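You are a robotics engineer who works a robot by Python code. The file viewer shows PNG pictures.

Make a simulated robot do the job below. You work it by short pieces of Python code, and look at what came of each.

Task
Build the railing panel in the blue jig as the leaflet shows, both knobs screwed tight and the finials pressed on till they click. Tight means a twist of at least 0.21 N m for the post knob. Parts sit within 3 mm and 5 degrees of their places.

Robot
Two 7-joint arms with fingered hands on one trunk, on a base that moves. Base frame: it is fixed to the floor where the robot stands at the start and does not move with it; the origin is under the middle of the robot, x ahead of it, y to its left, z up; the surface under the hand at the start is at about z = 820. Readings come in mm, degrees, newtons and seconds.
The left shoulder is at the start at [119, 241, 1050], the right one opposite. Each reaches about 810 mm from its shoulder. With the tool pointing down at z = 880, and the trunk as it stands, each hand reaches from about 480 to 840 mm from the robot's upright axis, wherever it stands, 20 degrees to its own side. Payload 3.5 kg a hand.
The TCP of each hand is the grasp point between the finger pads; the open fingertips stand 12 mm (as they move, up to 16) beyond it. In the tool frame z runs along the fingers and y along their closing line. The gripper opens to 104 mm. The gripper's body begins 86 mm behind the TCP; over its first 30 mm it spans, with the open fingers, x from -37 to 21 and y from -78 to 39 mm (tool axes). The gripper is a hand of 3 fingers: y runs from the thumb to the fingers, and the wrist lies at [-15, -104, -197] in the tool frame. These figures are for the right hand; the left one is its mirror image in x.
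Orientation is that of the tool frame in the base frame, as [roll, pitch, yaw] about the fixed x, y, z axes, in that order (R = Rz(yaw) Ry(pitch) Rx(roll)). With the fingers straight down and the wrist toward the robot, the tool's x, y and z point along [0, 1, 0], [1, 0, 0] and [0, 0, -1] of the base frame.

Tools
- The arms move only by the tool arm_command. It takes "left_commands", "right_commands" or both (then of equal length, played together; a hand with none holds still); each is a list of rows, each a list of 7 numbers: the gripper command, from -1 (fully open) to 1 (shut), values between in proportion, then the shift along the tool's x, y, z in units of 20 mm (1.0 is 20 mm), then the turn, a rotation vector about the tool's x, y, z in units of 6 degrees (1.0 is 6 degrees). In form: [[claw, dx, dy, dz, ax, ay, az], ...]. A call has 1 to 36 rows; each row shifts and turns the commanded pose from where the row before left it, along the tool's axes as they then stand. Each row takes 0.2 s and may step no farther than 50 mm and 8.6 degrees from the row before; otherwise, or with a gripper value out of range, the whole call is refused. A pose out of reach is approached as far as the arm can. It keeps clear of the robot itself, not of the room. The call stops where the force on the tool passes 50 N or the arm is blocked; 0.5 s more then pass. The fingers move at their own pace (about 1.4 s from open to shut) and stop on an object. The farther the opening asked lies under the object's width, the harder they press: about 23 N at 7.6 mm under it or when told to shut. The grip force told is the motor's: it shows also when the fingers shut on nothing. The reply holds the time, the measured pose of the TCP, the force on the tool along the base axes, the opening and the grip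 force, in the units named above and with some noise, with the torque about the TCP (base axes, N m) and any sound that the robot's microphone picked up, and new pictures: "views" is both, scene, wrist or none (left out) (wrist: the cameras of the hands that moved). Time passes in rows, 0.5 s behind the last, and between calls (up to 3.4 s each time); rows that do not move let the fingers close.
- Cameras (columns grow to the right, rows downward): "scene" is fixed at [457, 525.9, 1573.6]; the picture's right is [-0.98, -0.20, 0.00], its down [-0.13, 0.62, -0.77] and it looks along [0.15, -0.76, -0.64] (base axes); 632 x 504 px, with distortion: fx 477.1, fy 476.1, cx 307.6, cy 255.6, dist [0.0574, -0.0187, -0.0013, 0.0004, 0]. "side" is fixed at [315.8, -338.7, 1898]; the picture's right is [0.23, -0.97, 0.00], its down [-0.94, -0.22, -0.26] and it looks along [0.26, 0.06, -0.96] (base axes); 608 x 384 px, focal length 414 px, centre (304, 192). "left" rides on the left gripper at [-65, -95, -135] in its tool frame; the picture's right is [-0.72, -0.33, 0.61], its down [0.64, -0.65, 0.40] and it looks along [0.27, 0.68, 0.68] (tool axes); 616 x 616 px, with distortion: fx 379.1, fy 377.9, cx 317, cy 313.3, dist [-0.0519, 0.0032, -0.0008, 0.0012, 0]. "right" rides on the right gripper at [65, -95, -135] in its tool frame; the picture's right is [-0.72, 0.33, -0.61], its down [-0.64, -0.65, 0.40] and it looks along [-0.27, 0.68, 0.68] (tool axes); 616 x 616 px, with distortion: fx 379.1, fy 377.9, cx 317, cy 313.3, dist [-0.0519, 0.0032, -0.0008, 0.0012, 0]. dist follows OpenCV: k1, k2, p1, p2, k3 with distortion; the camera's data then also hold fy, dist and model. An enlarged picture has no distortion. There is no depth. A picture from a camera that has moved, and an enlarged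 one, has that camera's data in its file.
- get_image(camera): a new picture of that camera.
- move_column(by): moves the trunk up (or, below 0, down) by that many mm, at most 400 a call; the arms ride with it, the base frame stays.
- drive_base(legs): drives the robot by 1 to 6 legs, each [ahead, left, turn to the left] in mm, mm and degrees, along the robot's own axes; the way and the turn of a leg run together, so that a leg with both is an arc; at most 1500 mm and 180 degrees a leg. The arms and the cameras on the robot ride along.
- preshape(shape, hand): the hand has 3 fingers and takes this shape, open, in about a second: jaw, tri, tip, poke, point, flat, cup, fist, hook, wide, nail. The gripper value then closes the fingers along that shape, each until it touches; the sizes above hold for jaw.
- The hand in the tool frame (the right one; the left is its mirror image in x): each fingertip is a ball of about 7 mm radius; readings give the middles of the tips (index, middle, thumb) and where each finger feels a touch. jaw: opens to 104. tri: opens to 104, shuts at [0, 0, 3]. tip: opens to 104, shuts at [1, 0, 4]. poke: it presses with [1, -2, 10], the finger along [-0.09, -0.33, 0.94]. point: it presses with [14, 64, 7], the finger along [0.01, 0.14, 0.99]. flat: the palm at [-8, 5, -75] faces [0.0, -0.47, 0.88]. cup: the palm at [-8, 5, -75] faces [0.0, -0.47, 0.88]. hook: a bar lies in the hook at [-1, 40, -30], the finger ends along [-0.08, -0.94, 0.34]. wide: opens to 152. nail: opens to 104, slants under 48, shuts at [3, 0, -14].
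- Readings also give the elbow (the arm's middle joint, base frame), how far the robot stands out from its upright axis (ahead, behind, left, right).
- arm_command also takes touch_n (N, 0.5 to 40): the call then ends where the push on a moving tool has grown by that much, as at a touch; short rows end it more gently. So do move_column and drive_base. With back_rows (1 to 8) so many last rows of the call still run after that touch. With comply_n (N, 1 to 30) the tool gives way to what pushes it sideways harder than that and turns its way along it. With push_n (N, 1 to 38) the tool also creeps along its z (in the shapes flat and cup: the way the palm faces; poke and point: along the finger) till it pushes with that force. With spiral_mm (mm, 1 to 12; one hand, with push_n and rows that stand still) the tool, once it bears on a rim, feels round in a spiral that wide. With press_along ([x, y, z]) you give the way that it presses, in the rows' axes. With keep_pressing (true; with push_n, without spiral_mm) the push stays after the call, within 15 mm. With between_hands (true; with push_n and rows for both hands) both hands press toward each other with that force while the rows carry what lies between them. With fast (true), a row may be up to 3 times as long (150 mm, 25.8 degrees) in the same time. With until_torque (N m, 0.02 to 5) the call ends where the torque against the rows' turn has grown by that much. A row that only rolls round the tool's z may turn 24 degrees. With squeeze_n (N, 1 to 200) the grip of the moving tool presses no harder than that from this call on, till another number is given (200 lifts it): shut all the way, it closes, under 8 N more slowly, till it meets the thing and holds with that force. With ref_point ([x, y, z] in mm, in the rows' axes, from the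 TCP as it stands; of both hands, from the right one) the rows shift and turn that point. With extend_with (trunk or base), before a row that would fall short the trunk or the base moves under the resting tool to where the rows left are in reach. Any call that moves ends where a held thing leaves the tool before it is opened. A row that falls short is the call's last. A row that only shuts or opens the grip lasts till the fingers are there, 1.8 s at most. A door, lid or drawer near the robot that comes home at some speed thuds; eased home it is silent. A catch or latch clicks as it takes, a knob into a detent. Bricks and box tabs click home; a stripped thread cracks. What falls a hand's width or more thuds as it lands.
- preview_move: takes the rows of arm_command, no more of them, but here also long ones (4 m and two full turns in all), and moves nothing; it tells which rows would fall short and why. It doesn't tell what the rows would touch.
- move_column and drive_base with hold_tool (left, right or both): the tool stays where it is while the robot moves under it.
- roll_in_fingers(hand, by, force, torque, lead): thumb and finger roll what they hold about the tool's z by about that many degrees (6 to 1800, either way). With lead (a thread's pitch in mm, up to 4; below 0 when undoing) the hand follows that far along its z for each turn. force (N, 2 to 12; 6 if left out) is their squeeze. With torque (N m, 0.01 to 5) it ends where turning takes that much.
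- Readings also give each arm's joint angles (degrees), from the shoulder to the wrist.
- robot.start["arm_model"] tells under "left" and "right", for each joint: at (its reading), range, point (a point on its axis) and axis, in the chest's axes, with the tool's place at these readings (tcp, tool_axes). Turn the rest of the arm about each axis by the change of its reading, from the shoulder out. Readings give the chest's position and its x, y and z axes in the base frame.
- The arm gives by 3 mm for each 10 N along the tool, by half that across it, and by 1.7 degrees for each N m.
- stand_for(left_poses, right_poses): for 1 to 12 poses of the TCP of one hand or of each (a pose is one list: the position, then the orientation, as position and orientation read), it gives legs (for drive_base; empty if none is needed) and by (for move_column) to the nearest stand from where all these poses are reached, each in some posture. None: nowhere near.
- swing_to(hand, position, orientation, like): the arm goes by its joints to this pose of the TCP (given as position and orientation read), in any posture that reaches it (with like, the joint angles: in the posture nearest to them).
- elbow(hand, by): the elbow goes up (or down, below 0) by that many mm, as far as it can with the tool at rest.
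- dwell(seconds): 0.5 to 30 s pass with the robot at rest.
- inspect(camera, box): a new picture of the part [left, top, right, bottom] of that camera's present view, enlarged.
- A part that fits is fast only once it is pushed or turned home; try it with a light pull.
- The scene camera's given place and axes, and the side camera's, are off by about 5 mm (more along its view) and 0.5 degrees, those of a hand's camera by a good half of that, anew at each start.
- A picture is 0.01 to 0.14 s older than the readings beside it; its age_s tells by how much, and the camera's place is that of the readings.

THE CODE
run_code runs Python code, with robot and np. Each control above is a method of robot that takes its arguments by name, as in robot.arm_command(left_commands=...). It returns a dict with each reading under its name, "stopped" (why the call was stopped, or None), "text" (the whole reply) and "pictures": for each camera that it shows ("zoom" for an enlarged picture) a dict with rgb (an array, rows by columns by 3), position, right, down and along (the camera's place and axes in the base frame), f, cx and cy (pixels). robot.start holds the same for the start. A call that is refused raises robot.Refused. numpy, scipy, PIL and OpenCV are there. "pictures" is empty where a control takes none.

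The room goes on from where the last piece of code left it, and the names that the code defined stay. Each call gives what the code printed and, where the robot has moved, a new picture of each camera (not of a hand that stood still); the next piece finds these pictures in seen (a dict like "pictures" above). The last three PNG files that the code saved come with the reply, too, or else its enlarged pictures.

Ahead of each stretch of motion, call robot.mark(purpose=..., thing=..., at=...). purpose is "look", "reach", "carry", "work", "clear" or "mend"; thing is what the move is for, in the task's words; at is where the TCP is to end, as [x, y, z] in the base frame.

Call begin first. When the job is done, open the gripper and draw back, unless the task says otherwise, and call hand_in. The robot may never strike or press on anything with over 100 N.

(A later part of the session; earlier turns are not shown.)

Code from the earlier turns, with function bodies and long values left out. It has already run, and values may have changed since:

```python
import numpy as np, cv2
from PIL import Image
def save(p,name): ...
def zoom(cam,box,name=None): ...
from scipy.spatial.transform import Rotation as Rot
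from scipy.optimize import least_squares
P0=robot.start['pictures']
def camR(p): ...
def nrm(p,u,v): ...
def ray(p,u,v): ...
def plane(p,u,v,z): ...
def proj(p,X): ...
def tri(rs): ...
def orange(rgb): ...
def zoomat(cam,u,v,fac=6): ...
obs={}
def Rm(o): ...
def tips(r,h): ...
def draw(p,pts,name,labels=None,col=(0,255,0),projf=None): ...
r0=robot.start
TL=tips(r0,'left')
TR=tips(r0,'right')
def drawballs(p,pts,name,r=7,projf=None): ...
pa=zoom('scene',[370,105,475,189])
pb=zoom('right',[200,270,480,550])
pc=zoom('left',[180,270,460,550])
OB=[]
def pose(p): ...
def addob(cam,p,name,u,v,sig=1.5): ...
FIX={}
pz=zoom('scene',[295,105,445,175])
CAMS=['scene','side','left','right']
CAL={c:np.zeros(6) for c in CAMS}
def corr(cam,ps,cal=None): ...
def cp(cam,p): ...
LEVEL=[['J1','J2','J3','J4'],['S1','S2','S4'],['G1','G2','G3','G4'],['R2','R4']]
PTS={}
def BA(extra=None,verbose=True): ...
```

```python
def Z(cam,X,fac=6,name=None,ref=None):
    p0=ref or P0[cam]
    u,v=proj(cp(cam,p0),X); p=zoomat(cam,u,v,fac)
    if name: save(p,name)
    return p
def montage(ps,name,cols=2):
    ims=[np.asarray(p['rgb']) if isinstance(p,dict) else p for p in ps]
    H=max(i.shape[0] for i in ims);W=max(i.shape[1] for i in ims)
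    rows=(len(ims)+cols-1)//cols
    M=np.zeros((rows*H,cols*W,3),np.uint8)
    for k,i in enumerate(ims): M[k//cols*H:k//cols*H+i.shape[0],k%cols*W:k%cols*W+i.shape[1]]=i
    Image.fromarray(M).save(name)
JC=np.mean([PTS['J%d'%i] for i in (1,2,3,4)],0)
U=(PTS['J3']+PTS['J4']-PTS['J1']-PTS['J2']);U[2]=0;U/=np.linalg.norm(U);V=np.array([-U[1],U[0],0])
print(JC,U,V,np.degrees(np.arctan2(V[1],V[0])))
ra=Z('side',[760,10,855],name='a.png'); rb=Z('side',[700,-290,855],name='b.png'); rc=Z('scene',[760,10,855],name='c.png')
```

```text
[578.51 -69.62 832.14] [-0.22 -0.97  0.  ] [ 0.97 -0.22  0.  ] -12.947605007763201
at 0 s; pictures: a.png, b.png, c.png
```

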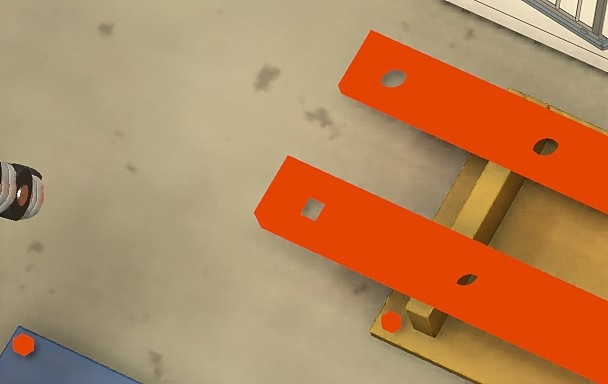

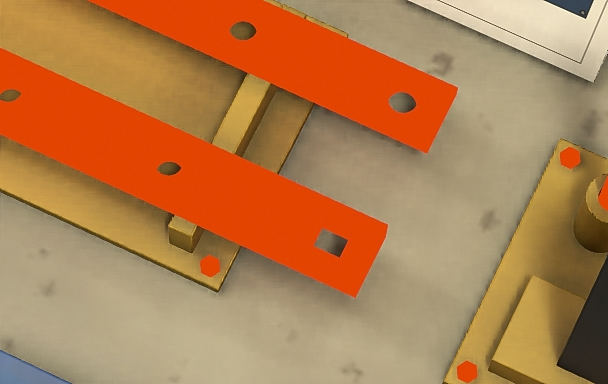

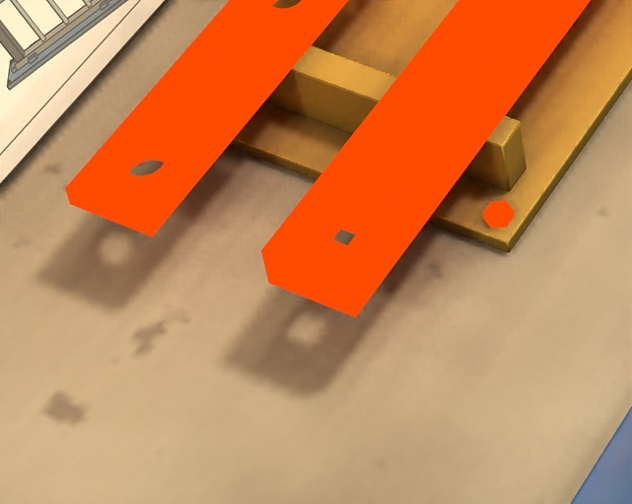

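```python
from scipy.spatial import ConvexHull
from scipy import ndimage as ndi
def oscore(rgb):
    r,g,b=[np.asarray(rgb)[...,i].astype(float) for i in range(3)]
    return (r-1.25*g-0.3*b)
def ocontour(p,step=3):
    # subpixel outline of the flat orange parts
    rgb=np.asarray(p['rgb']); m=orange(rgb)
    m=ndi.binary_opening(m,iterations=1)
    cs,_=cv2.findContours(m.astype(np.uint8),cv2.RETR_LIST,cv2.CHAIN_APPROX_NONE)
    if not cs: return np.zeros((0,2))
    pts=np.vstack([c[::step,0] for c in cs]).astype(float)
    H,W=m.shape
    pts=pts[(pts[:,0]>5)&(pts[:,0]<W-6)&(pts[:,1]>5)&(pts[:,1]<H-6)]
    ms=ndi.gaussian_filter(m.astype(float),2); gy,gx=np.gradient(ms)
    n=-np.stack([ndi.map_coordinates(g,pts[:,::-1].T,order=1) for g in (gx,gy)],1); n/=np.linalg.norm(n,axis=1,keepdims=True)+1e-9
    ts=np.linspace(-4,5,37); S=pts[:,None]+ts[None,:,None]*n[:,None]
    prof=np.stack([ndi.map_coordinates(rgb[...,i].astype(float),[S[...,1],S[...,0]],order=1,mode='nearest') for i in range(3)],-1)
    a=prof[:,:4].mean(1);b=prof[:,-4:].mean(1); d=b-a
    w=((prof-a[:,None])*d[:,None]).sum(-1)/((d*d).sum(-1)[:,None]+1e-6)
    t=5-np.clip(w,0,1).mean(1)*9
    return pts+t[:,None]*n
def hulld(uv,pts):
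    e=ConvexHull(uv).equations
    return (pts@e[:,:2].T+e[:,2]).max(1)
def boxpts(c,yaw,L,W,H):
    a=np.radians(yaw); u=np.array([np.cos(a),np.sin(a),0]); v=np.array([-u[1],u[0],0])
    return np.array([np.array(c)+i*L/2*u+j*W/2*v+k*H/2*np.array([0,0,1]) for i in(-1,1) for j in(-1,1) for k in(-1,1)])
def silfit(model,x0,views,gates=(25,10,4,2.5),prior=None,verbose=True):
    x=np.array(x0,float)
    data=[(cp(c,p),ocontour(p)) for c,p in views]
    def dist(x,q,pts):
        M=model(x)
        if not isinstance(M,list): M=[M]
        return np.min([hulld(proj(q,m),pts) for m in M],0)
    for g in gates:
        sel=[(q,pts[np.abs(dist(x,q,pts))<g]) for q,pts in data if len(pts)]
        sel=[s for s in sel if len(s[1])>3]
        def f(x):
            r=np.concatenate([dist(x,q,pts) for q,pts in sel])
            return np.concatenate([r,prior(x)]) if prior else r
        s=least_squares(f,x,loss='soft_l1',f_scale=1.0); x=s.x
    if verbose: print('fit',x,'rms',np.sqrt(np.mean(s.fun**2)).round(2),[len(p) for q,p in sel])
    return x
views=[]
for cam,Xs in {'side':[[760,10,855],[700,-290,855],[730,-140,855]],'scene':[[760,10,855],[700,-290,855],[730,-140,855]],'left':[[760,10,855],[700,-290,855],[730,-140,855]],'right':[[760,10,855],[700,-290,855],[730,-140,855]]}.items():
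    for X in Xs: views.append((cam,Z(cam,X,fac=6 if cam in('side','scene') else 5)))
q=cp('side',ra); 
for uv in [(288,155),(255,212),(371,30),(339,85)]: print(plane(q,*uv,860))
q=cp('side',rb); 
for uv in [(387,224),(356,298),(458,87),(428,153)]: print(plane(q,*uv,860))
print(tri([ray(cp('side',ra),288,155),ray(cp('scene',rc),262,251)]),tri([ray(cp('side',ra),371,30),ray(cp('scene',rc),66,188)]))
```

```text
[773.57  20.83 860.  ]
[742.7   27.51 860.  ]
[843.82   1.03 860.  ]
[813.14   7.77 860.  ]
[ 692.69 -331.37  860.  ]
[ 655.92 -325.26  860.  ]
[ 763.76 -348.93  860.  ]
[ 729.68 -342.23  860.  ]
(array([771.57,  19.35, 864.18]), [np.float64(0.13004298780671547), np.float64(0.13004298780678286)]) (array([845.71,   2.26, 856.28]), [np.float64(0.015076662515160462), np.float64(0.015076662515300545)])
at 0 s; pictures: 093_zoom.png, 094_zoom.png, 095_zoom.png
```

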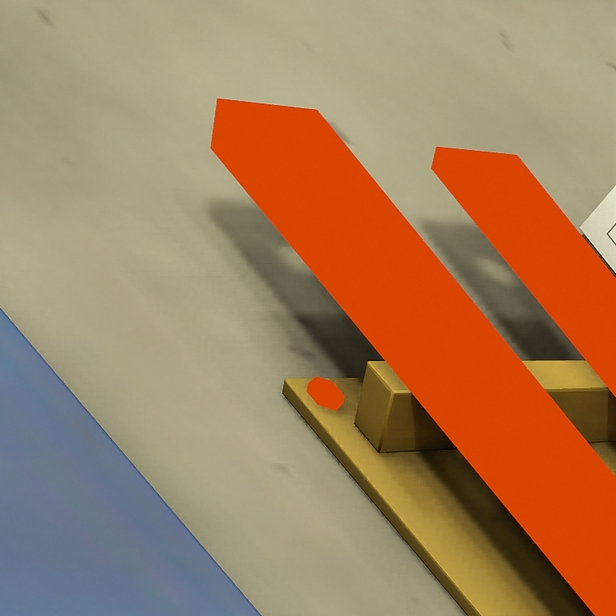

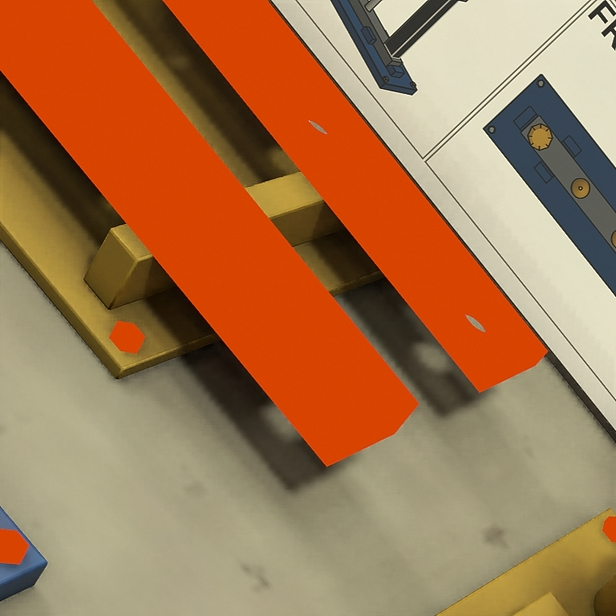

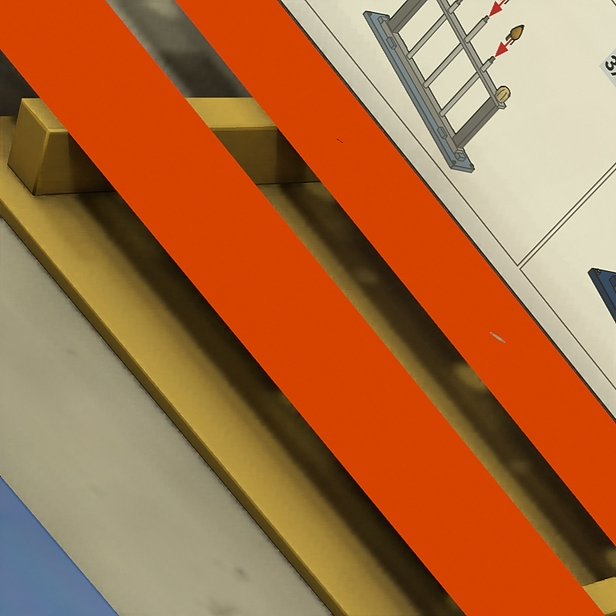

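```python
bm=lambda x: boxpts(x[:3],*x[3:7])
BR=silfit(bm,[716,-153,856,77.05,360,32,16],views)
TRl=silfit(bm,[790,-170,852,77.05,360,32,8],views)
ja=Z('side',[615,90,835],name='a.png'); jb=Z('side',[540,-235,835],name='b.png'); jc=Z('right',[540,-235,835],fac=4,name='c.png')
```

```text
fit [ 715.72 -152.52  856.59   77.05  360.34   32.02   16.13] rms 0.19 [237, 267, 383, 225, 237, 329, 253, 402, 403, 323, 296, 387]
fit [ 789.55 -169.55  853.21   77.07  359.82   31.13    9.56] rms 0.56 [184, 191, 264, 165, 203, 254, 219, 313, 342, 131, 269, 317]
at 0 s; pictures: a.png, b.png, c.png
```

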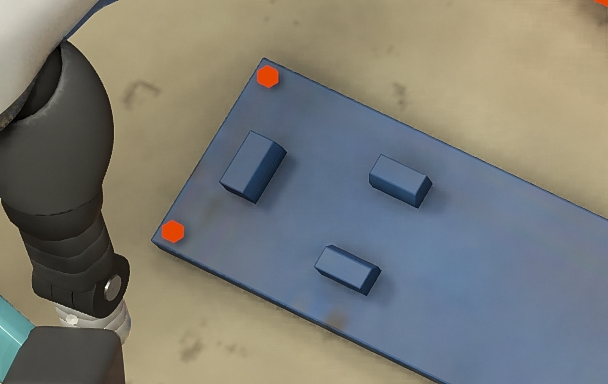

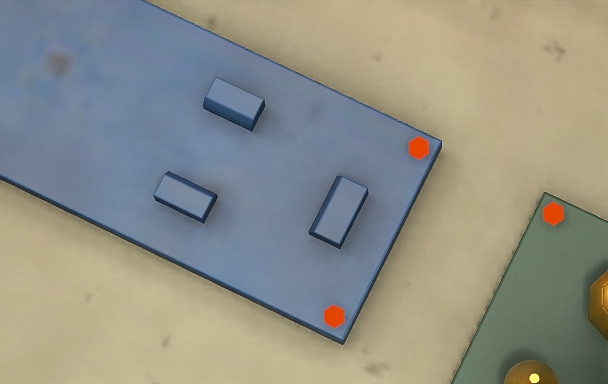

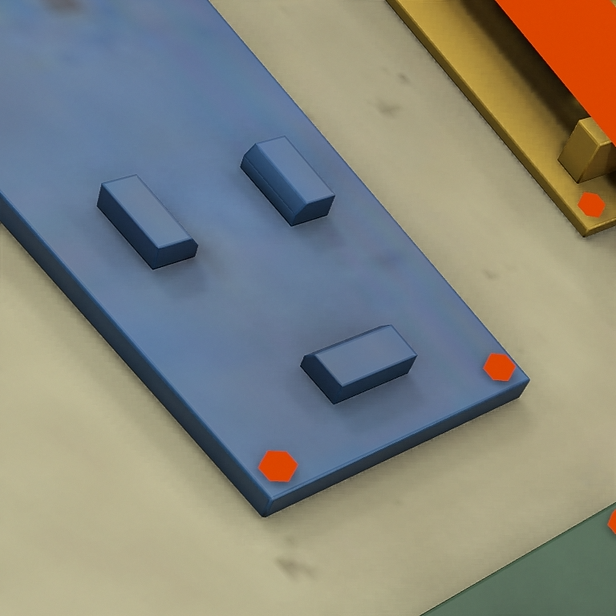

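```python
def J(X): 
    d=np.array(X)-JC; return np.array([d@U,d@V,np.array(X)[2]])
def W(u,v,z): 
    X=JC+u*U+v*V; X[2]=z; return X
def T2(*a):
    X,e=tri([ray(cp(c,p),u,v) for c,p,u,v in a]); return X,max(e)
for a in [(('side',jb,343,176),('right',jc,391,325)),(('side',jb,368,188),('right',jc,416,354)),(('side',jb,340,244),('right',jc,340,385)),(('side',jb,216,77),('right',jc,284,137)),(('side',jb,265,100),('right',jc,334,195)),(('side',jb,254,130),('right',jc,295,226)),(('side',jb,204,222),('right',jc,154,269)),(('side',jb,342,344),('right',jc,263,518)),(('side',jb,442,141),('right',jc,530,379))]:
    X,e=T2(*a); print(J(X),round(e,2))
TRl=silfit(lambda x: boxpts(x[:3],x[3],360,32,x[4]),[790,-170,852.5,77.05,8],views,gates=(4,2,1.5))
def ortho(cam,p,c,z,size=(100,100),res=0.2,ax=None):
    a,b=ax or (U,V)
    nu,nv=int(size[0]/res),int(size[1]/res)
    uu,vv=np.meshgrid((np.arange(nu)-nu/2)*res,-(np.arange(nv)-nv/2)*res)
    X=np.array([c[0],c[1],z])+uu[...,None]*a+vv[...,None]*b
    uv=proj(cp(cam,p),X.reshape(-1,3)).reshape(nv,nu,2).astype(np.float32)
    im=cv2.remap(np.ascontiguousarray(p['rgb']),uv[...,0],uv[...,1],cv2.INTER_CUBIC)
    return im
def grid(im,res=0.2,st=10):
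    im=im.copy();H,Wd=im.shape[:2]
    for k in range(-30,31):
        x=int(Wd/2+k*st/res);y=int(H/2+k*st/res)
        for j in range(-30,31):
            y=int(H/2+j*st/res)
            if 0<=x<Wd and 0<=y<H: cv2.drawMarker(im,(x,y),(0,255,0) if (k or j) else (255,255,255),cv2.MARKER_CROSS,5 if (k or j) else 15,1)
    return im
montage([grid(ortho('side',ja,W(-160,0,0),830,(120,100))),grid(ortho('side',jb,W(160,0,0),830,(120,100)))],'a.png')
sa=Z('side',[690,-480,950],fac=5,name='b.png'); sb=Z('scene',[690,-480,980],fac=5,name='c.png')
```

```text
[184.21  13.89 841.56] 0.09
[196.36  13.67 842.07] 0.26
[196.3  -14.17 841.95] 0.46
[113.62  29.68 841.29] 0.04
[137.81  29.42 842.13] 0.33
[138.    17.43 831.41] 0.05
[137.05 -29.28 830.37] 0.02
[214.75 -49.45 817.94] 0.2
[215.22  49.64 830.79] 0.09
fit [ 789.93 -169.58  852.57   77.06    8.13] rms 0.3 [184, 191, 264, 170, 203, 254, 219, 313, 342, 139, 156, 187]
at 0 s; pictures: a.png, b.png, c.png
```

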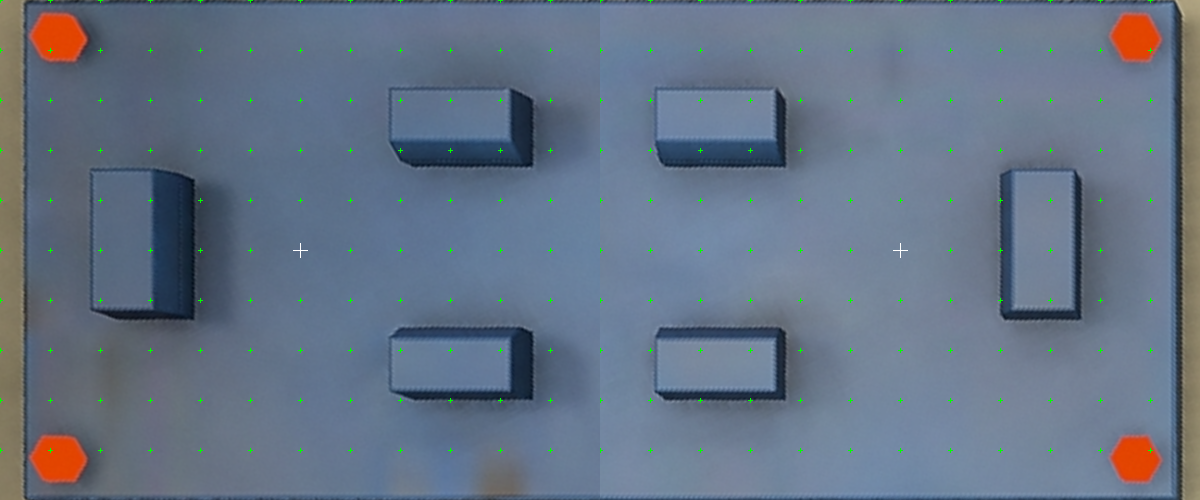

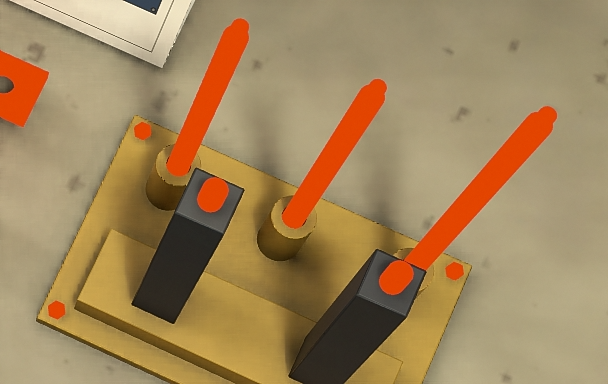

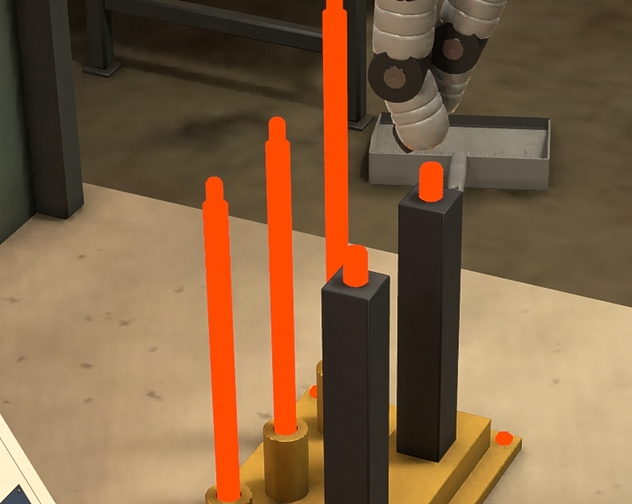

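```python
th=np.linspace(0,2*np.pi,32,endpoint=False)
def ring(c,r): return np.array(c)+r*np.stack([np.cos(th),np.sin(th),0*th],1)
def cyl(c0,c1,r,r1=None): return np.vstack([ring(c0,r),ring(c1,r if r1 is None else r1)])
sc=Z('scene',[690,-480,1040],fac=5); sd=Z('scene',[690,-480,890],fac=5)
se=Z('right',[700,-450,980],fac=3); sf=Z('side',[680,-480,860],fac=5)
tops={'b1':(('side',sa,240,26),('scene',sb,214,183)),'b2':(('side',sa,378,87),('scene',sb,277,123)),
 'p1':(('side',sa,216,189),('scene',sb,356,251)),'p2':(('side',sa,401,272),('scene',sb,431,167))}
for k,a in tops.items():
    X,e=T2(*a); print(k,X,J(X),e)
for a in [(('side',sa,198,169),('scene',sb,349,265)),(('side',sa,244,190),('scene',sb,390,276)),(('side',sa,224,232),('scene',sb,367,300)),(('side',sa,178,212),('scene',sb,323,289)),
  (('side',sa,426,272),('scene',sb,421,183)),(('side',sa,406,314),('scene',sb,463,193)),(('side',sa,359,292),('scene',sb,444,212)),(('side',sa,380,250),('scene',sb,400,203))]:
    X,e=T2(*a); print(J(X),e)
save(sc,'a.png');save(sd,'b.png');save(se,'c.png')
```

```text
b1 [ 724.83 -425.93 1043.05] [ 314.46  222.43 1043.05] 0.08710591561384738
b2 [ 710.03 -490.65 1042.7 ] [ 380.86  222.51 1042.7 ] 0.08757762571917543
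p1 [ 659.29 -432.77 1010.99] [ 335.82  160.1  1010.99] 0.02329308116201158
p2 [ 639.36 -520.62 1011.07] [ 425.9   160.36 1011.07] 0.09887069480167533
[ 325.26  162.15 1010.23] 3.3268362812662615
[349.54 159.57 995.96] 11.095951354382406
[347.74 157.83 977.62] 2.0103003959899066
[322.62 160.54 992.7 ] 10.504535143865876
[438.24 171.51 994.07] 0.5806282686978294
[437.58 148.61 994.05] 0.9271492595480036
[414.31 148.86 994.89] 0.6751738658099471
[415.35 172.63 993.76] 0.197117435241563
at 0 s; pictures: a.png, b.png, c.png
```

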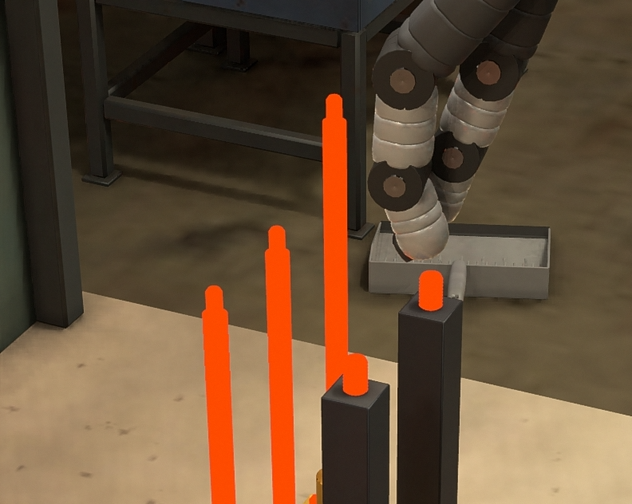

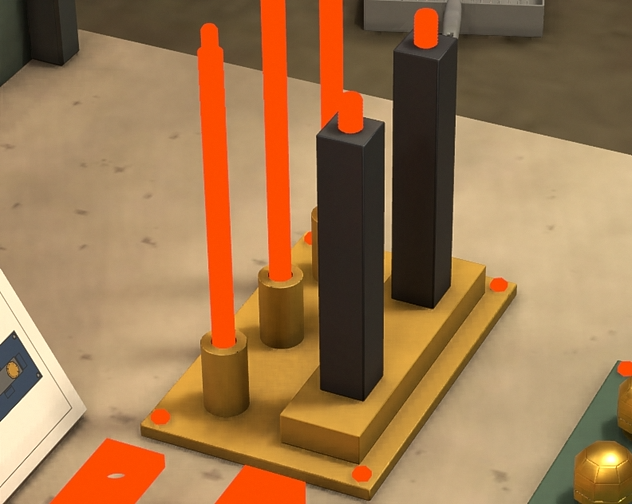

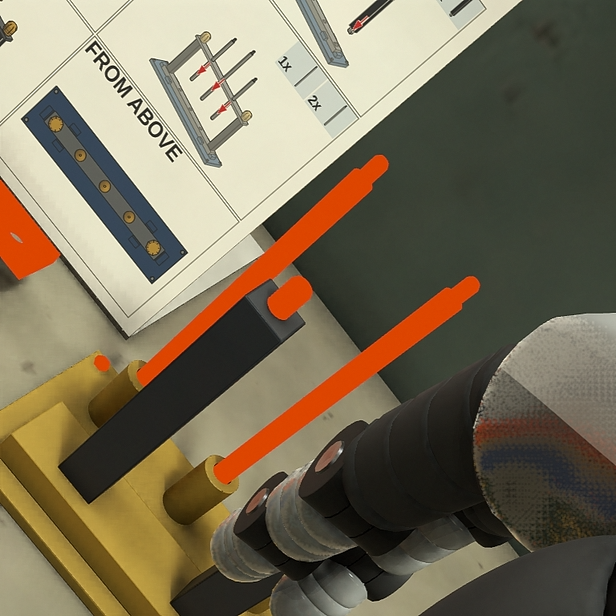

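```python
sviews=[('side',sa),('side',sf),('scene',sb),('scene',sc),('scene',sd),('right',se)]
def barm(x):
    top=np.array([x[0],x[1],x[2]]); bot=np.array([x[3],x[4],870]); d=(top-bot)/np.linalg.norm(top-bot)
    return [cyl(bot,top-d*x[5],x[6]), np.vstack([cyl(top-d*(x[5]+1),top-d*1.5,x[7]),ring(top,x[7]-1.5)])]
X,e=T2(('side',sa,547,115),('scene',sc,334,100)); print(X,J(X),e)
BARS={}
for k,t in {'b1':[724.8,-425.9,1045],'b2':[710,-490.6,1045],'b3':[X[0],X[1],X[2]+2]}.items():
    x=silfit(barm,[*t,t[0],t[1],13,6,4],sviews,gates=(8,4,2.5,1.5)); BARS[k]=x; print(k,J(x[:3]),J([x[3],x[4],870]))
for k,t in {'p1':[659.3,-432.8,1012],'p2':[639.4,-520.6,1012]}.items():
    x=silfit(lambda x:np.vstack([cyl([x[0],x[1],x[4]],[x[0],x[1],x[2]-1.5],x[3]),ring(x[:3],x[3]-1.5)]),[*t,6,994],sviews,gates=(5,2.5,1.5)); BARS[k]=x; print(k,J(x[:3]))
for a in [(('side',sa,174,323),('scene',sd,384,377)),(('side',sa,133,305),('scene',sd,364,401))]:
    X,e=T2(*a); print(J(X),e)
print('post foot',J(plane(cp('scene',sd),364,401,844)),J(plane(cp('scene',sd),321,391,844)),J(plane(cp('scene',sd),433,308,844)))
ka=Z('side',[495,-410,840],name='a.png');kb=Z('scene',[495,-410,845],name='b.png');kc=Z('right',[495,-410,845],fac=4,name='c.png')
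```

```text
[ 695.06 -554.8  1082.76] [ 446.73  222.3  1082.76] 0.007450910129396164
fit [ 724.87 -425.86 1045.09  724.87 -425.83   12.91    5.89    4.01] rms 0.23 [101, 54, 214, 145, 214, 129]
b1 [ 314.39  222.46 1045.09] [314.37 222.46 870.  ]
fit [ 710.06 -490.29 1045.06  710.08 -490.3    12.98    5.89    3.98] rms 0.25 [97, 89, 210, 184, 179, 174]
b2 [ 380.5   222.46 1045.06] [380.51 222.48 870.  ]
fit [ 695.19 -554.77 1084.91  695.2  -554.79   12.96    5.99    3.91] rms 0.24 [113, 113, 173, 190, 71]
b3 [ 446.68  222.42 1084.91] [446.69 222.43 870.  ]
fit [ 659.62 -432.44 1012.33    5.86  995.58] rms 0.32 [30, 30, 30, 30, 29, 36]
p1 [ 335.43  160.34 1012.33]
fit [ 639.39 -520.32 1012.14    5.91  995.49] rms 0.27 [29, 29, 35, 35, 35]
p2 [ 425.6   160.32 1012.14]
[348.17 148.29 843.87] 0.6732636792600467
[324.54 148.34 844.3 ] 0.08298995846311091
post foot [324.88 148.41 844.  ] [323.53 171.98 844.  ] [415.51 148.82 844.  ]
at 0 s; pictures: a.png, b.png, c.png
```

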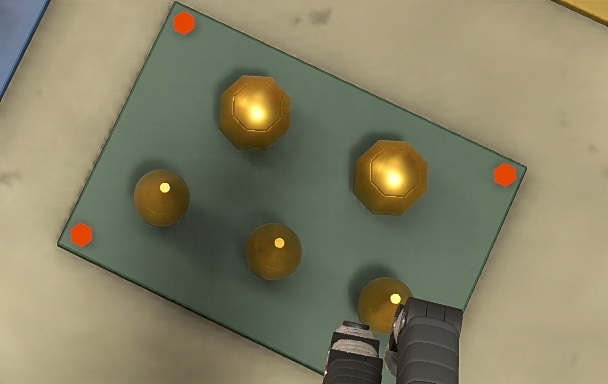

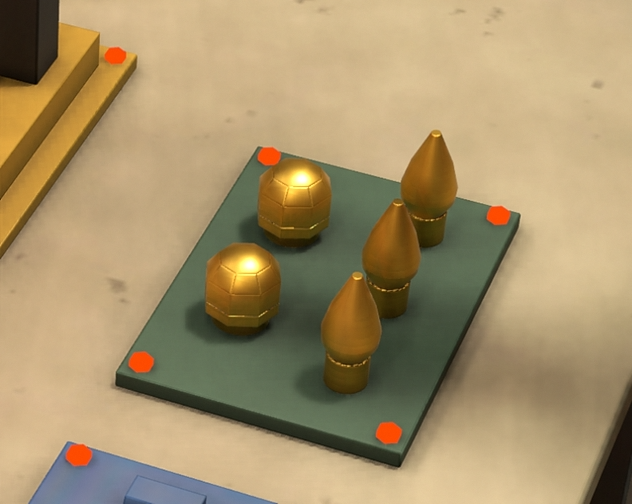

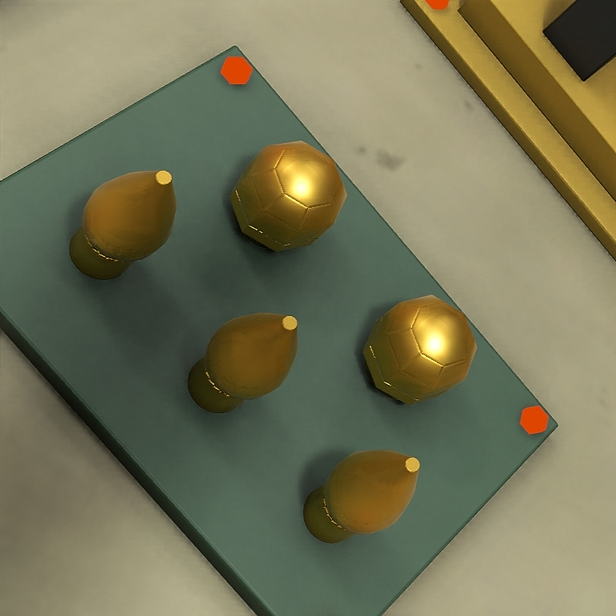

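```python
FIN=[]
for a in [(('side',ka,165,187.5),('scene',kb,357.5,276),('right',kc,163.5,177.5)),(('side',ka,279.5,243),('scene',kb,397.5,202),('right',kc,289.5,323)),(('side',ka,395.5,299),('scene',kb,436,133.5),('right',kc,412.5,465))]:
    X,e=T2(*a); FIN.append(X); print(X,J(X),e)
KN=[]
for a in [(('side',ka,254.5,112.5),('scene',kb,243,285),('right',kc,289.5,196)),(('side',ka,390,177.5),('scene',kb,294.5,199),('right',kc,420,349))]:
    X,e=T2(*a); KN.append(X); print(X,J(X),e)
def sideview(cam,p,c,size=(50,70),res=0.1):
    q=cp(cam,p); d=np.array(c)-q['position']; d[2]=0; d/=np.linalg.norm(d); a=np.array([d[1],-d[0],0])
    return grid(ortho(cam,p,c,c[2],size,res,ax=(a,np.array([0,0,1.]))),res,5)
montage([sideview('scene',kb,[*FIN[0][:2],855]),sideview('scene',kb,[*KN[0][:2],845])],'a.png')
ims=[]
for R_,zt in ((BR[:3],864.6),(TRl[:3],856.6)):
    for u in (-157,-80,0,80,157):
        c=R_+u*U; p=Z('side',c); ims.append(grid(ortho('side',p,c,zt,(40,40),0.16),0.16,5))
montage(ims,'b.png',5)
```

```text
[ 476.43 -352.56  880.18] [298.62 -36.09 880.18] 0.2288413829348915
[ 464.8  -403.32  880.2 ] [350.7  -36.05 880.2 ] 0.14288813473493445
[ 453.07 -454.17  879.95] [402.88 -36.09 879.95] 0.2234307718850027
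[ 522.6  -383.89  843.33] [318.81  15.93 843.33] 0.309684352143416
[ 508.17 -446.06  843.34] [382.63  15.79 843.34] 0.2897124750866134
at 0 s; pictures: a.png, b.png
```

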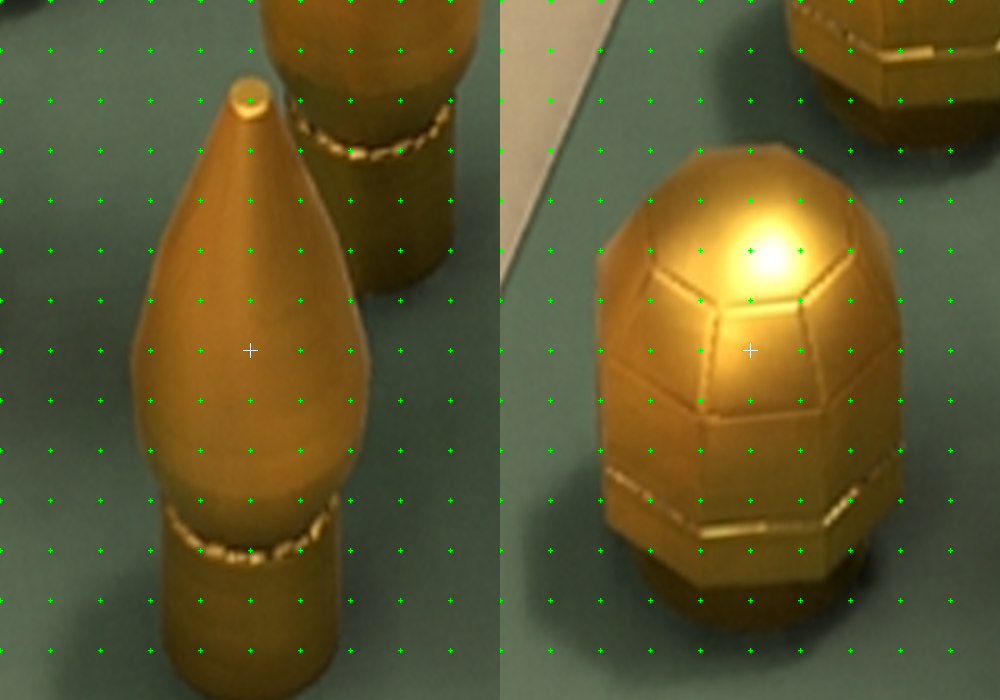

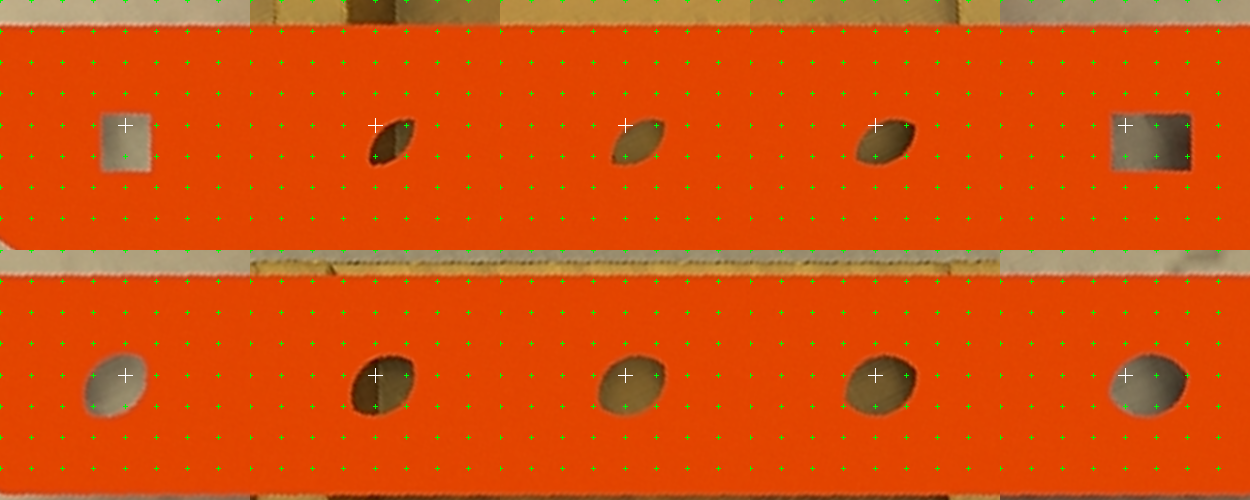

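```python
def holefit(R_,zb,zt,u0,sq,cams=('side','left','scene')):
    c=R_+u0*U
    vs=[(cam,Z(cam,c)) for cam in cams]
    def shp(x,z):
        cc=R_+x[0]*U+x[1]*V; cc[2]=z
        return boxpts(cc,77.05,2*x[2],2*x[2],0)[::2] if sq else ring(cc,x[2])
    data=[(cp(c_,p),ocontour(p,1)) for c_,p in vs]
    x=np.array([u0,0,7.3 if sq else 6.6,zt])
    d=lambda x,q,pts: np.maximum(hulld(proj(q,shp(x,zb)),pts),hulld(proj(q,shp(x,x[3])),pts))
    for g in (8,4,2):
        sel=[(q,pts[np.abs(d(x,q,pts))<g]) for q,pts in data]; sel=[s for s in sel if len(s[1])]
        s=least_squares(lambda x:np.concatenate([d(x,q,p) for q,p in sel]),x,loss='soft_l1'); x=s.x
    print(u0,x,np.sqrt(np.mean(s.fun**2)).round(2),[len(p) for q,p in sel]); return x
for u in (-160,-80,0,80,160): holefit(BR[:3],848.5,864.6,u,abs(u)>100)
for u in (-160,-80,0,80,160): holefit(TRl[:3],848.5,856.6,u,False)
print(J(BR[:3]),J(TRl[:3]))
Image.fromarray(P0['side']['rgb']).save('a.png')
```

```text
-160 [-160.26   -0.12    7.43  865.05] 0.26 [65, 88, 49]
-80 [-80.22   0.06   6.3  864.76] 0.16 [45, 57]
0 [ -0.17   0.11   6.32 864.54] 0.19 [51, 69]
80 [ 80.04   0.1    6.35 864.69] 0.19 [54, 77]
160 [160.22   0.09   7.37 864.76] 0.18 [88, 131]
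-160 [-160.25   -0.01    6.8   856.86] 0.18 [64, 82, 70]
-80 [-80.2    0.06   6.44 856.81] 0.19 [61, 83, 57]
0 [ -0.1    0.05   6.45 856.66] 0.13 [64, 92, 47]
80 [ 80.05   0.06   6.45 856.67] 0.15 [65, 100, 43]
160 [160.27   0.33   6.67 856.37] 0.35 [70, 113, 44]
[ 50.05 152.3  856.59] [ 50.05 228.45 852.57]
at 0 s; pictures: a.png
```

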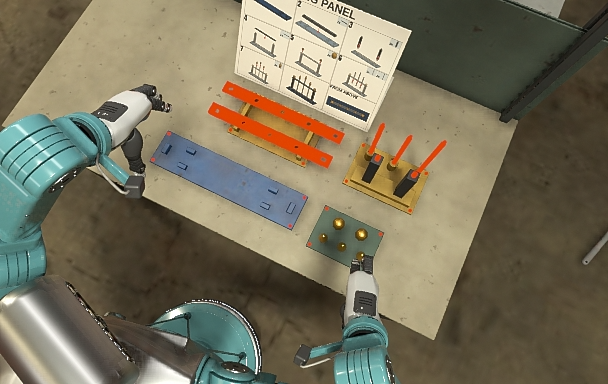

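```python
YAW=77.05
O=[180,0,YAW]
def ps_(X,z,o=O): return [float(X[0]),float(X[1]),float(z),*o]
poses={'railpick':ps_(BR,858),'railplace':ps_(JC,840),'top':ps_(TRl,853),'p2':ps_(BARS['p2'],975),'postL':ps_(W(-160,0,0),1020),'knob':ps_(KN[1],845),
'b1':ps_(BARS['b1'],1090),'b3':ps_(BARS['b3'],1120),'barL':ps_(W(-80,0,0),1210),'barM':ps_(W(0,0,0),1235),'barR':ps_(W(80,0,0),1210),'fin':ps_(FIN[0],855)}
r=robot.stand_for(right_poses=list(poses.values())); print(r['text'] if r else r)
for k,p in poses.items():
    r=robot.stand_for(right_poses=[p]); print(k,r['text'])
# leaflet corners
la=Z('side',[870,-20,830],fac=4,name='a.png'); lb=Z('scene',[860,20,850],fac=3,name='b.png')
```

```text
legs: [[225.0, 0.0, 0.0]]
by: 200.0
railpick legs: [[75.0, 0.0, 0.0]]
by: 0.0
railplace legs: []
by: 0.0
top legs: [[75.0, 0.0, 0.0]]
by: -100.0
p2 legs: [[75.0, 0.0, 0.0]]
by: 0.0
postL legs: [[75.0, 75.0, 0.0]]
by: 0.0
knob legs: []
by: 0.0
b1 legs: [[150.0, 0.0, 0.0]]
by: 0.0
b3 legs: [[150.0, -150.0, 0.0]]
by: 0.0
barL legs: [[150.0, 0.0, 0.0]]
by: 100.0
barM legs: [[0.0, 0.0, 15.0]]
by: 100.0
barR legs: []
by: 100.0
fin legs: []
by: 0.0
at 0 s; pictures: scene, side, a.png, b.png
```

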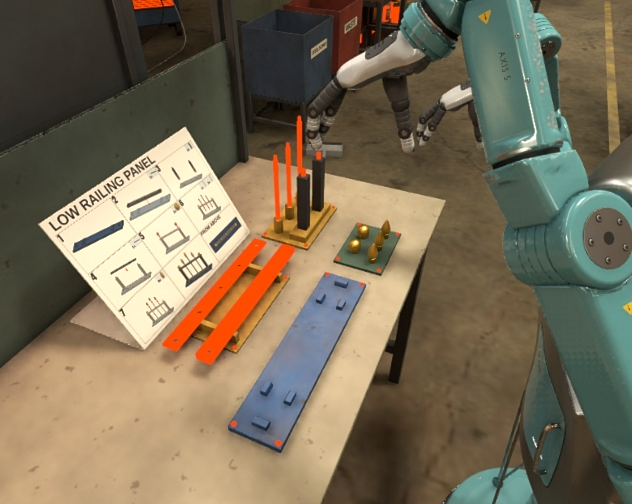

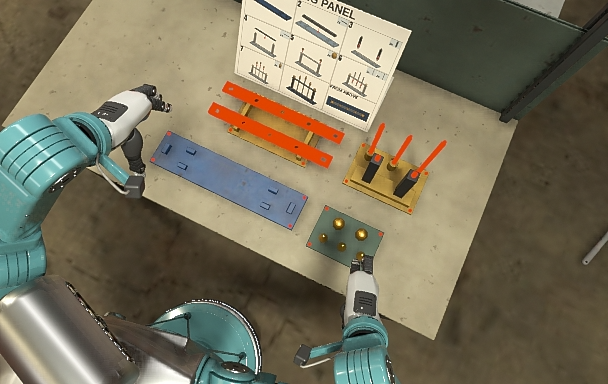

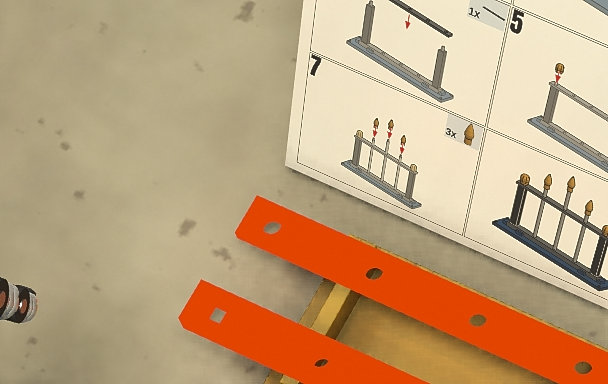

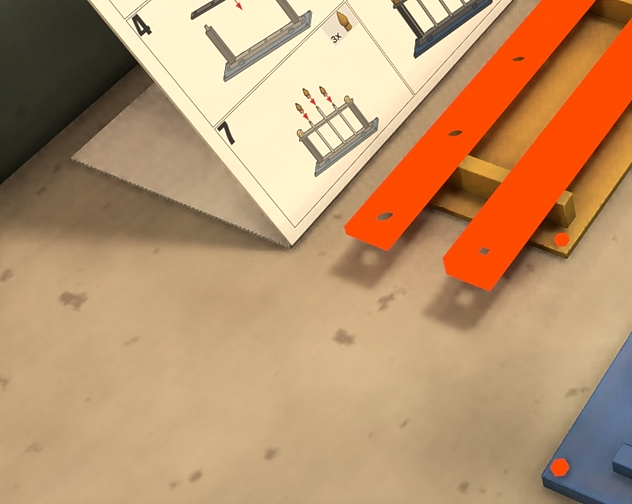

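```python
X,e=T2(('side',la,285,167),('scene',lb,291,246));print('leaflet foot',J(X),e)
X,e=T2(('scene',P0['scene'],187,127),('side',P0['side'],412,30));print('leaflet top right',J(X),e)
for uv in [(434,339),(146,198),(0,131)]: print('edge',J(plane(cp('side',P0['side']),*uv,818.5)),plane(cp('side',P0['side']),*uv,818.5))
for uv in [(445,200),(322,503)]: print('edge',J(plane(cp('scene',P0['scene']),*uv,818.5)))
for uv in [(261,365),(225,307),(185,301),(250,330)]: print('base',plane(cp('side',P0['side']),*uv,300))
AM=robot.start['arm_model']
def fk(h,q,full=False):
    m=AM[h]; R=np.eye(3);t=np.zeros(3); pts=[];axs=[]
    for i in range(7):
        a=np.array(m['axis'][i]);a/=np.linalg.norm(a);p=np.array(m['point'][i])
        pts.append(R@p+t);axs.append(R@a)
        Ri=Rot.from_rotvec(a*np.radians(q[i]-m['at'][i])).as_matrix()
        t=R@(p-Ri@p)+t;R=R@Ri
    X=R@np.array(m['tcp'])+t; Rt=R@np.array(m['tool_axes']).T
    return (X,Rt,np.array(pts),np.array(axs)) if full else (X,Rt)
def ik(h,X,Rt,chest,q0=None,marg=3,wq=0.002):
    cpos,cax=chest; Xc=cax@(np.array(X)-cpos); Rc=cax@Rt
    rg=np.array(AM[h]['range']); lo=rg[:,0]+marg;hi=rg[:,1]-marg
    q0=np.clip(AM[h]['at'] if q0 is None else q0,lo+.01,hi-.01)
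    def f(q):
        x,R=fk(h,q); return np.concatenate([x-Xc,200*Rot.from_matrix(R@Rc.T).as_rotvec(),wq*(q-q0)])
    s=least_squares(f,q0,bounds=(lo,hi),max_nfev=80); return s.x,np.linalg.norm(s.fun[:6])
def chest_of(r): return np.array(r['chest position']),np.array(r['chest axes'])
ch0=chest_of(r0)
pts=fk('right',AM['right']['at'],True)[2]
print(np.linalg.norm(pts[3]-pts[1]),np.linalg.norm(pts[5]-pts[3]),pts[5]@ch0[1]+ch0[0],pts[6]@ch0[1]+ch0[0],pts[1]@ch0[1]+ch0[0])
def moved(ch,dx,dy,yaw,dz=0):
    Rz=Rot.from_euler('z',yaw,degrees=True).as_matrix()
    return Rz@ch[0]+np.array([dx,dy,dz]),ch[1]@Rz.T
for b in [(0,0,0,0),(100,0,0,0),(130,0,0,0),(130,0,-13,0),(150,0,0,0),(130,0,0,150)]:
    print(b)
    for k,p in poses.items():
        q,e=ik('right',p[:3],Rm(p[3:]),moved(ch0,*b)); print('  ',k,q.round(),round(e,1))
```

```text
leaflet foot [-137.69  288.34  822.58] 0.7446859125584491
leaflet top right [ 283.81  437.03 1085.64] 3.3309076082409246
edge [ 649.33 -137.1   818.5 ] [ 299.4  -671.72  818.5 ]
edge [-174.04 -141.4   818.5 ] [479.7  131.68 818.5 ]
edge [-642.01 -154.92  818.5 ] [571.38 590.78 818.5 ]
edge [ 649.   -137.96  818.5 ]
edge [-258.26 -141.73  818.5 ]
base [  65.12 -240.22  300.  ]
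base [229.02 -59.83 300.  ]
base [216.19  91.04 300.  ]
base [ 171.54 -171.04  300.  ]
302.97968578767785 279.8362020897225 [ 240.3 -437.4 1310.9] [ 273.39 -437.5  1266.97] [ 119.01 -240.2  1050.34]
(0, 0, 0, 0)
   railpick [-63. 144.  74.  90.  61. -58.  78.] 46.9
   railplace [-63. 144.  75. 116.  55. -72. 100.] 49.9
   top [-63. 144.  70.  80.  62. -46.  73.] 81.7
   p2 [-24. 124.  32.  69. 110. -51.  15.] 0.0
   postL [-55. 144.  90. 113.  66. -63.  94.] 162.2
   knob [ 20.  69.   9. 119.  55. -81.  35.] 0.0
   b1 [-49. 144.  90.  37.  82. -77.  14.] 9.4
   b3 [-44. 144.  90.  13.  84. -75. -11.] 26.1
   barL [-31. 144.  90. 100.  89. -72.  80.] 136.9
   barM [-26. 144.  90.  94.  94. -83.  71.] 95.6
   barR [-26. 144.  90.  90.  94. -94.  65.] 42.6
   fin [ 32.  60.  -1. 136.  48. -99.  49.] 0.0
(100, 0, 0, 0)
   railpick [-63. 144.  77. 105.  59. -76.  88.] 5.1
   railplace [-63. 144.  77. 133.  56. -84. 113.] 39.5
   top [-63. 144.  74.  92.  61. -63.  78.] 25.9
   p2 [  0. 101.  29.  95.  87. -68.  25.] 0.0
   postL [-48. 144.  90. 123.  75. -68. 103.] 146.2
   knob [ -4.  52.  43. 136.  55. -94.  26.] 0.0
   b1 [-17. 130.  45.  74. 104. -69.  28.] 0.0
   b3 [-14. 130.  35.  50. 118. -72.  -0.] 0.0
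   barL [-21. 144.  90. 107. 101. -79.  86.] 115.3
   barM [-16. 144.  90. 101. 105. -91.  78.] 72.4
   barR [ -17.  144.   90.   98.  105. -103.   74.] 17.2
   fin [  17.   51.   26.  141.   60. -112.   38.] 44.2
(130, 0, 0, 0)
   railpick [-58. 144.  72. 112.  61. -77.  94.] 0.0
   railplace [-63. 144.  78. 138.  57. -87. 117.] 40.4
   top [-63. 144.  75.  96.  60. -69.  81.] 12.3
   p2 [  2.  91.  37. 101.  80. -78.  24.] 0.0
   postL [-46. 144.  90. 126.  78. -69. 106.] 143.8
   knob [ -9.  47.  51. 141.  57. -96.  23.] 0.0
   b1 [-11. 126.  43.  83. 102. -71.  31.] 0.0
   b3 [ -7. 123.  37.  60. 110. -75.   5.] 0.0
   barL [-18. 144.  90. 109. 105. -80.  88.] 110.6
   barM [-13. 144.  90. 103. 109. -93.  81.] 67.2
   barR [ -14.  144.   90.  101.  109. -105.   77.] 11.5
   fin [  10.   51.   36.  141.   67. -112.   35.] 60.0
(130, 0, -13, 0)
   railpick [-63. 144.  77. 113.  55. -59.  88.] 74.9
   railplace [-63. 144.  77. 135.  52. -67. 106.] 95.1
   top [-63. 144.  74. 103.  55. -49.  82.] 100.8
   p2 [-11. 132.  19.  93. 113. -40.  23.] 0.0
   postL [-49. 144.  90. 130.  71. -54. 102.] 206.6
   knob [ 21.  64.   7. 135.  55. -87.  37.] 0.0
   b1 [-32. 144.  63.  68. 104. -69.  28.] 0.0
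   b3 [-31. 142.  56.  45. 115. -73.   1.] 0.0
   barL [-20. 144.  90. 115. 102. -61.  86.] 162.3
   barM [-16. 144.  90. 108. 108. -73.  78.] 115.0
   barR [-16. 144.  90. 106. 108. -84.  73.] 60.2
   fin [  45.   54.  -13.  141.   57. -107.   49.] 35.3
(150, 0, 0, 0)
   railpick [-53. 144.  67. 116.  62. -76.  99.] 0.0
   railplace [-63. 144.  78. 141.  58. -88. 119.] 42.1
   top [-63. 144.  75.  99.  60. -72.  84.] 4.2
   p2 [  6.  85.  38. 105.  77. -85.  23.] 0.0
   postL [-44. 144.  90. 128.  81. -70. 108.] 142.9
   knob [   6.   35.   52.  141.   54. -112.   10.] 7.0
   b1 [ -7. 123.  42.  88. 100. -72.  33.] 0.0
   b3 [ -3. 119.  36.  66. 106. -77.   7.] 0.0
   barL [-16. 144.  90. 111. 107. -81.  90.] 107.9
   barM [-11. 144.  90. 104. 111. -94.  82.] 64.2
   barR [ -11.  144.   90.  103.  111. -106.   79.] 8.3
   fin [   5.   49.   44.  141.   71. -112.   32.] 69.5
(130, 0, 0, 150)
   railpick [ 53.  25. -48. 104.  12. -92.  60.] 0.0
   railplace [  28.    9.  -48.  122.  -18. -105.   55.] 0.0
   top [ 54.  14. -34.  85.   6. -83.  44.] 0.0
   p2 [ 13.  65.  20. 106.  57. -77.  19.] 0.0
   postL [-63. 144.  81. 131.  56. -66. 112.] 144.8
   knob [-12.  25.  36. 130.  36. -76.   5.] 0.0
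   b1 [-14. 120.  27.  99.  88. -50.  46.] 0.0
   b3 [ -9. 107.  30.  83.  95. -60.  17.] 0.0
   barL [-35. 144.  90. 124.  91. -79. 102.] 90.7
   barM [-28. 144.  90. 121.  98. -90.  97.] 39.4
   barR [ -5. 143.  64. 127. 107. -79.  93.] 0.0
   fin [ -6.   3.  33. 141.  25. -89.  -7.] 26.2
at 0 s; pictures: none, as the robot has not moved
```

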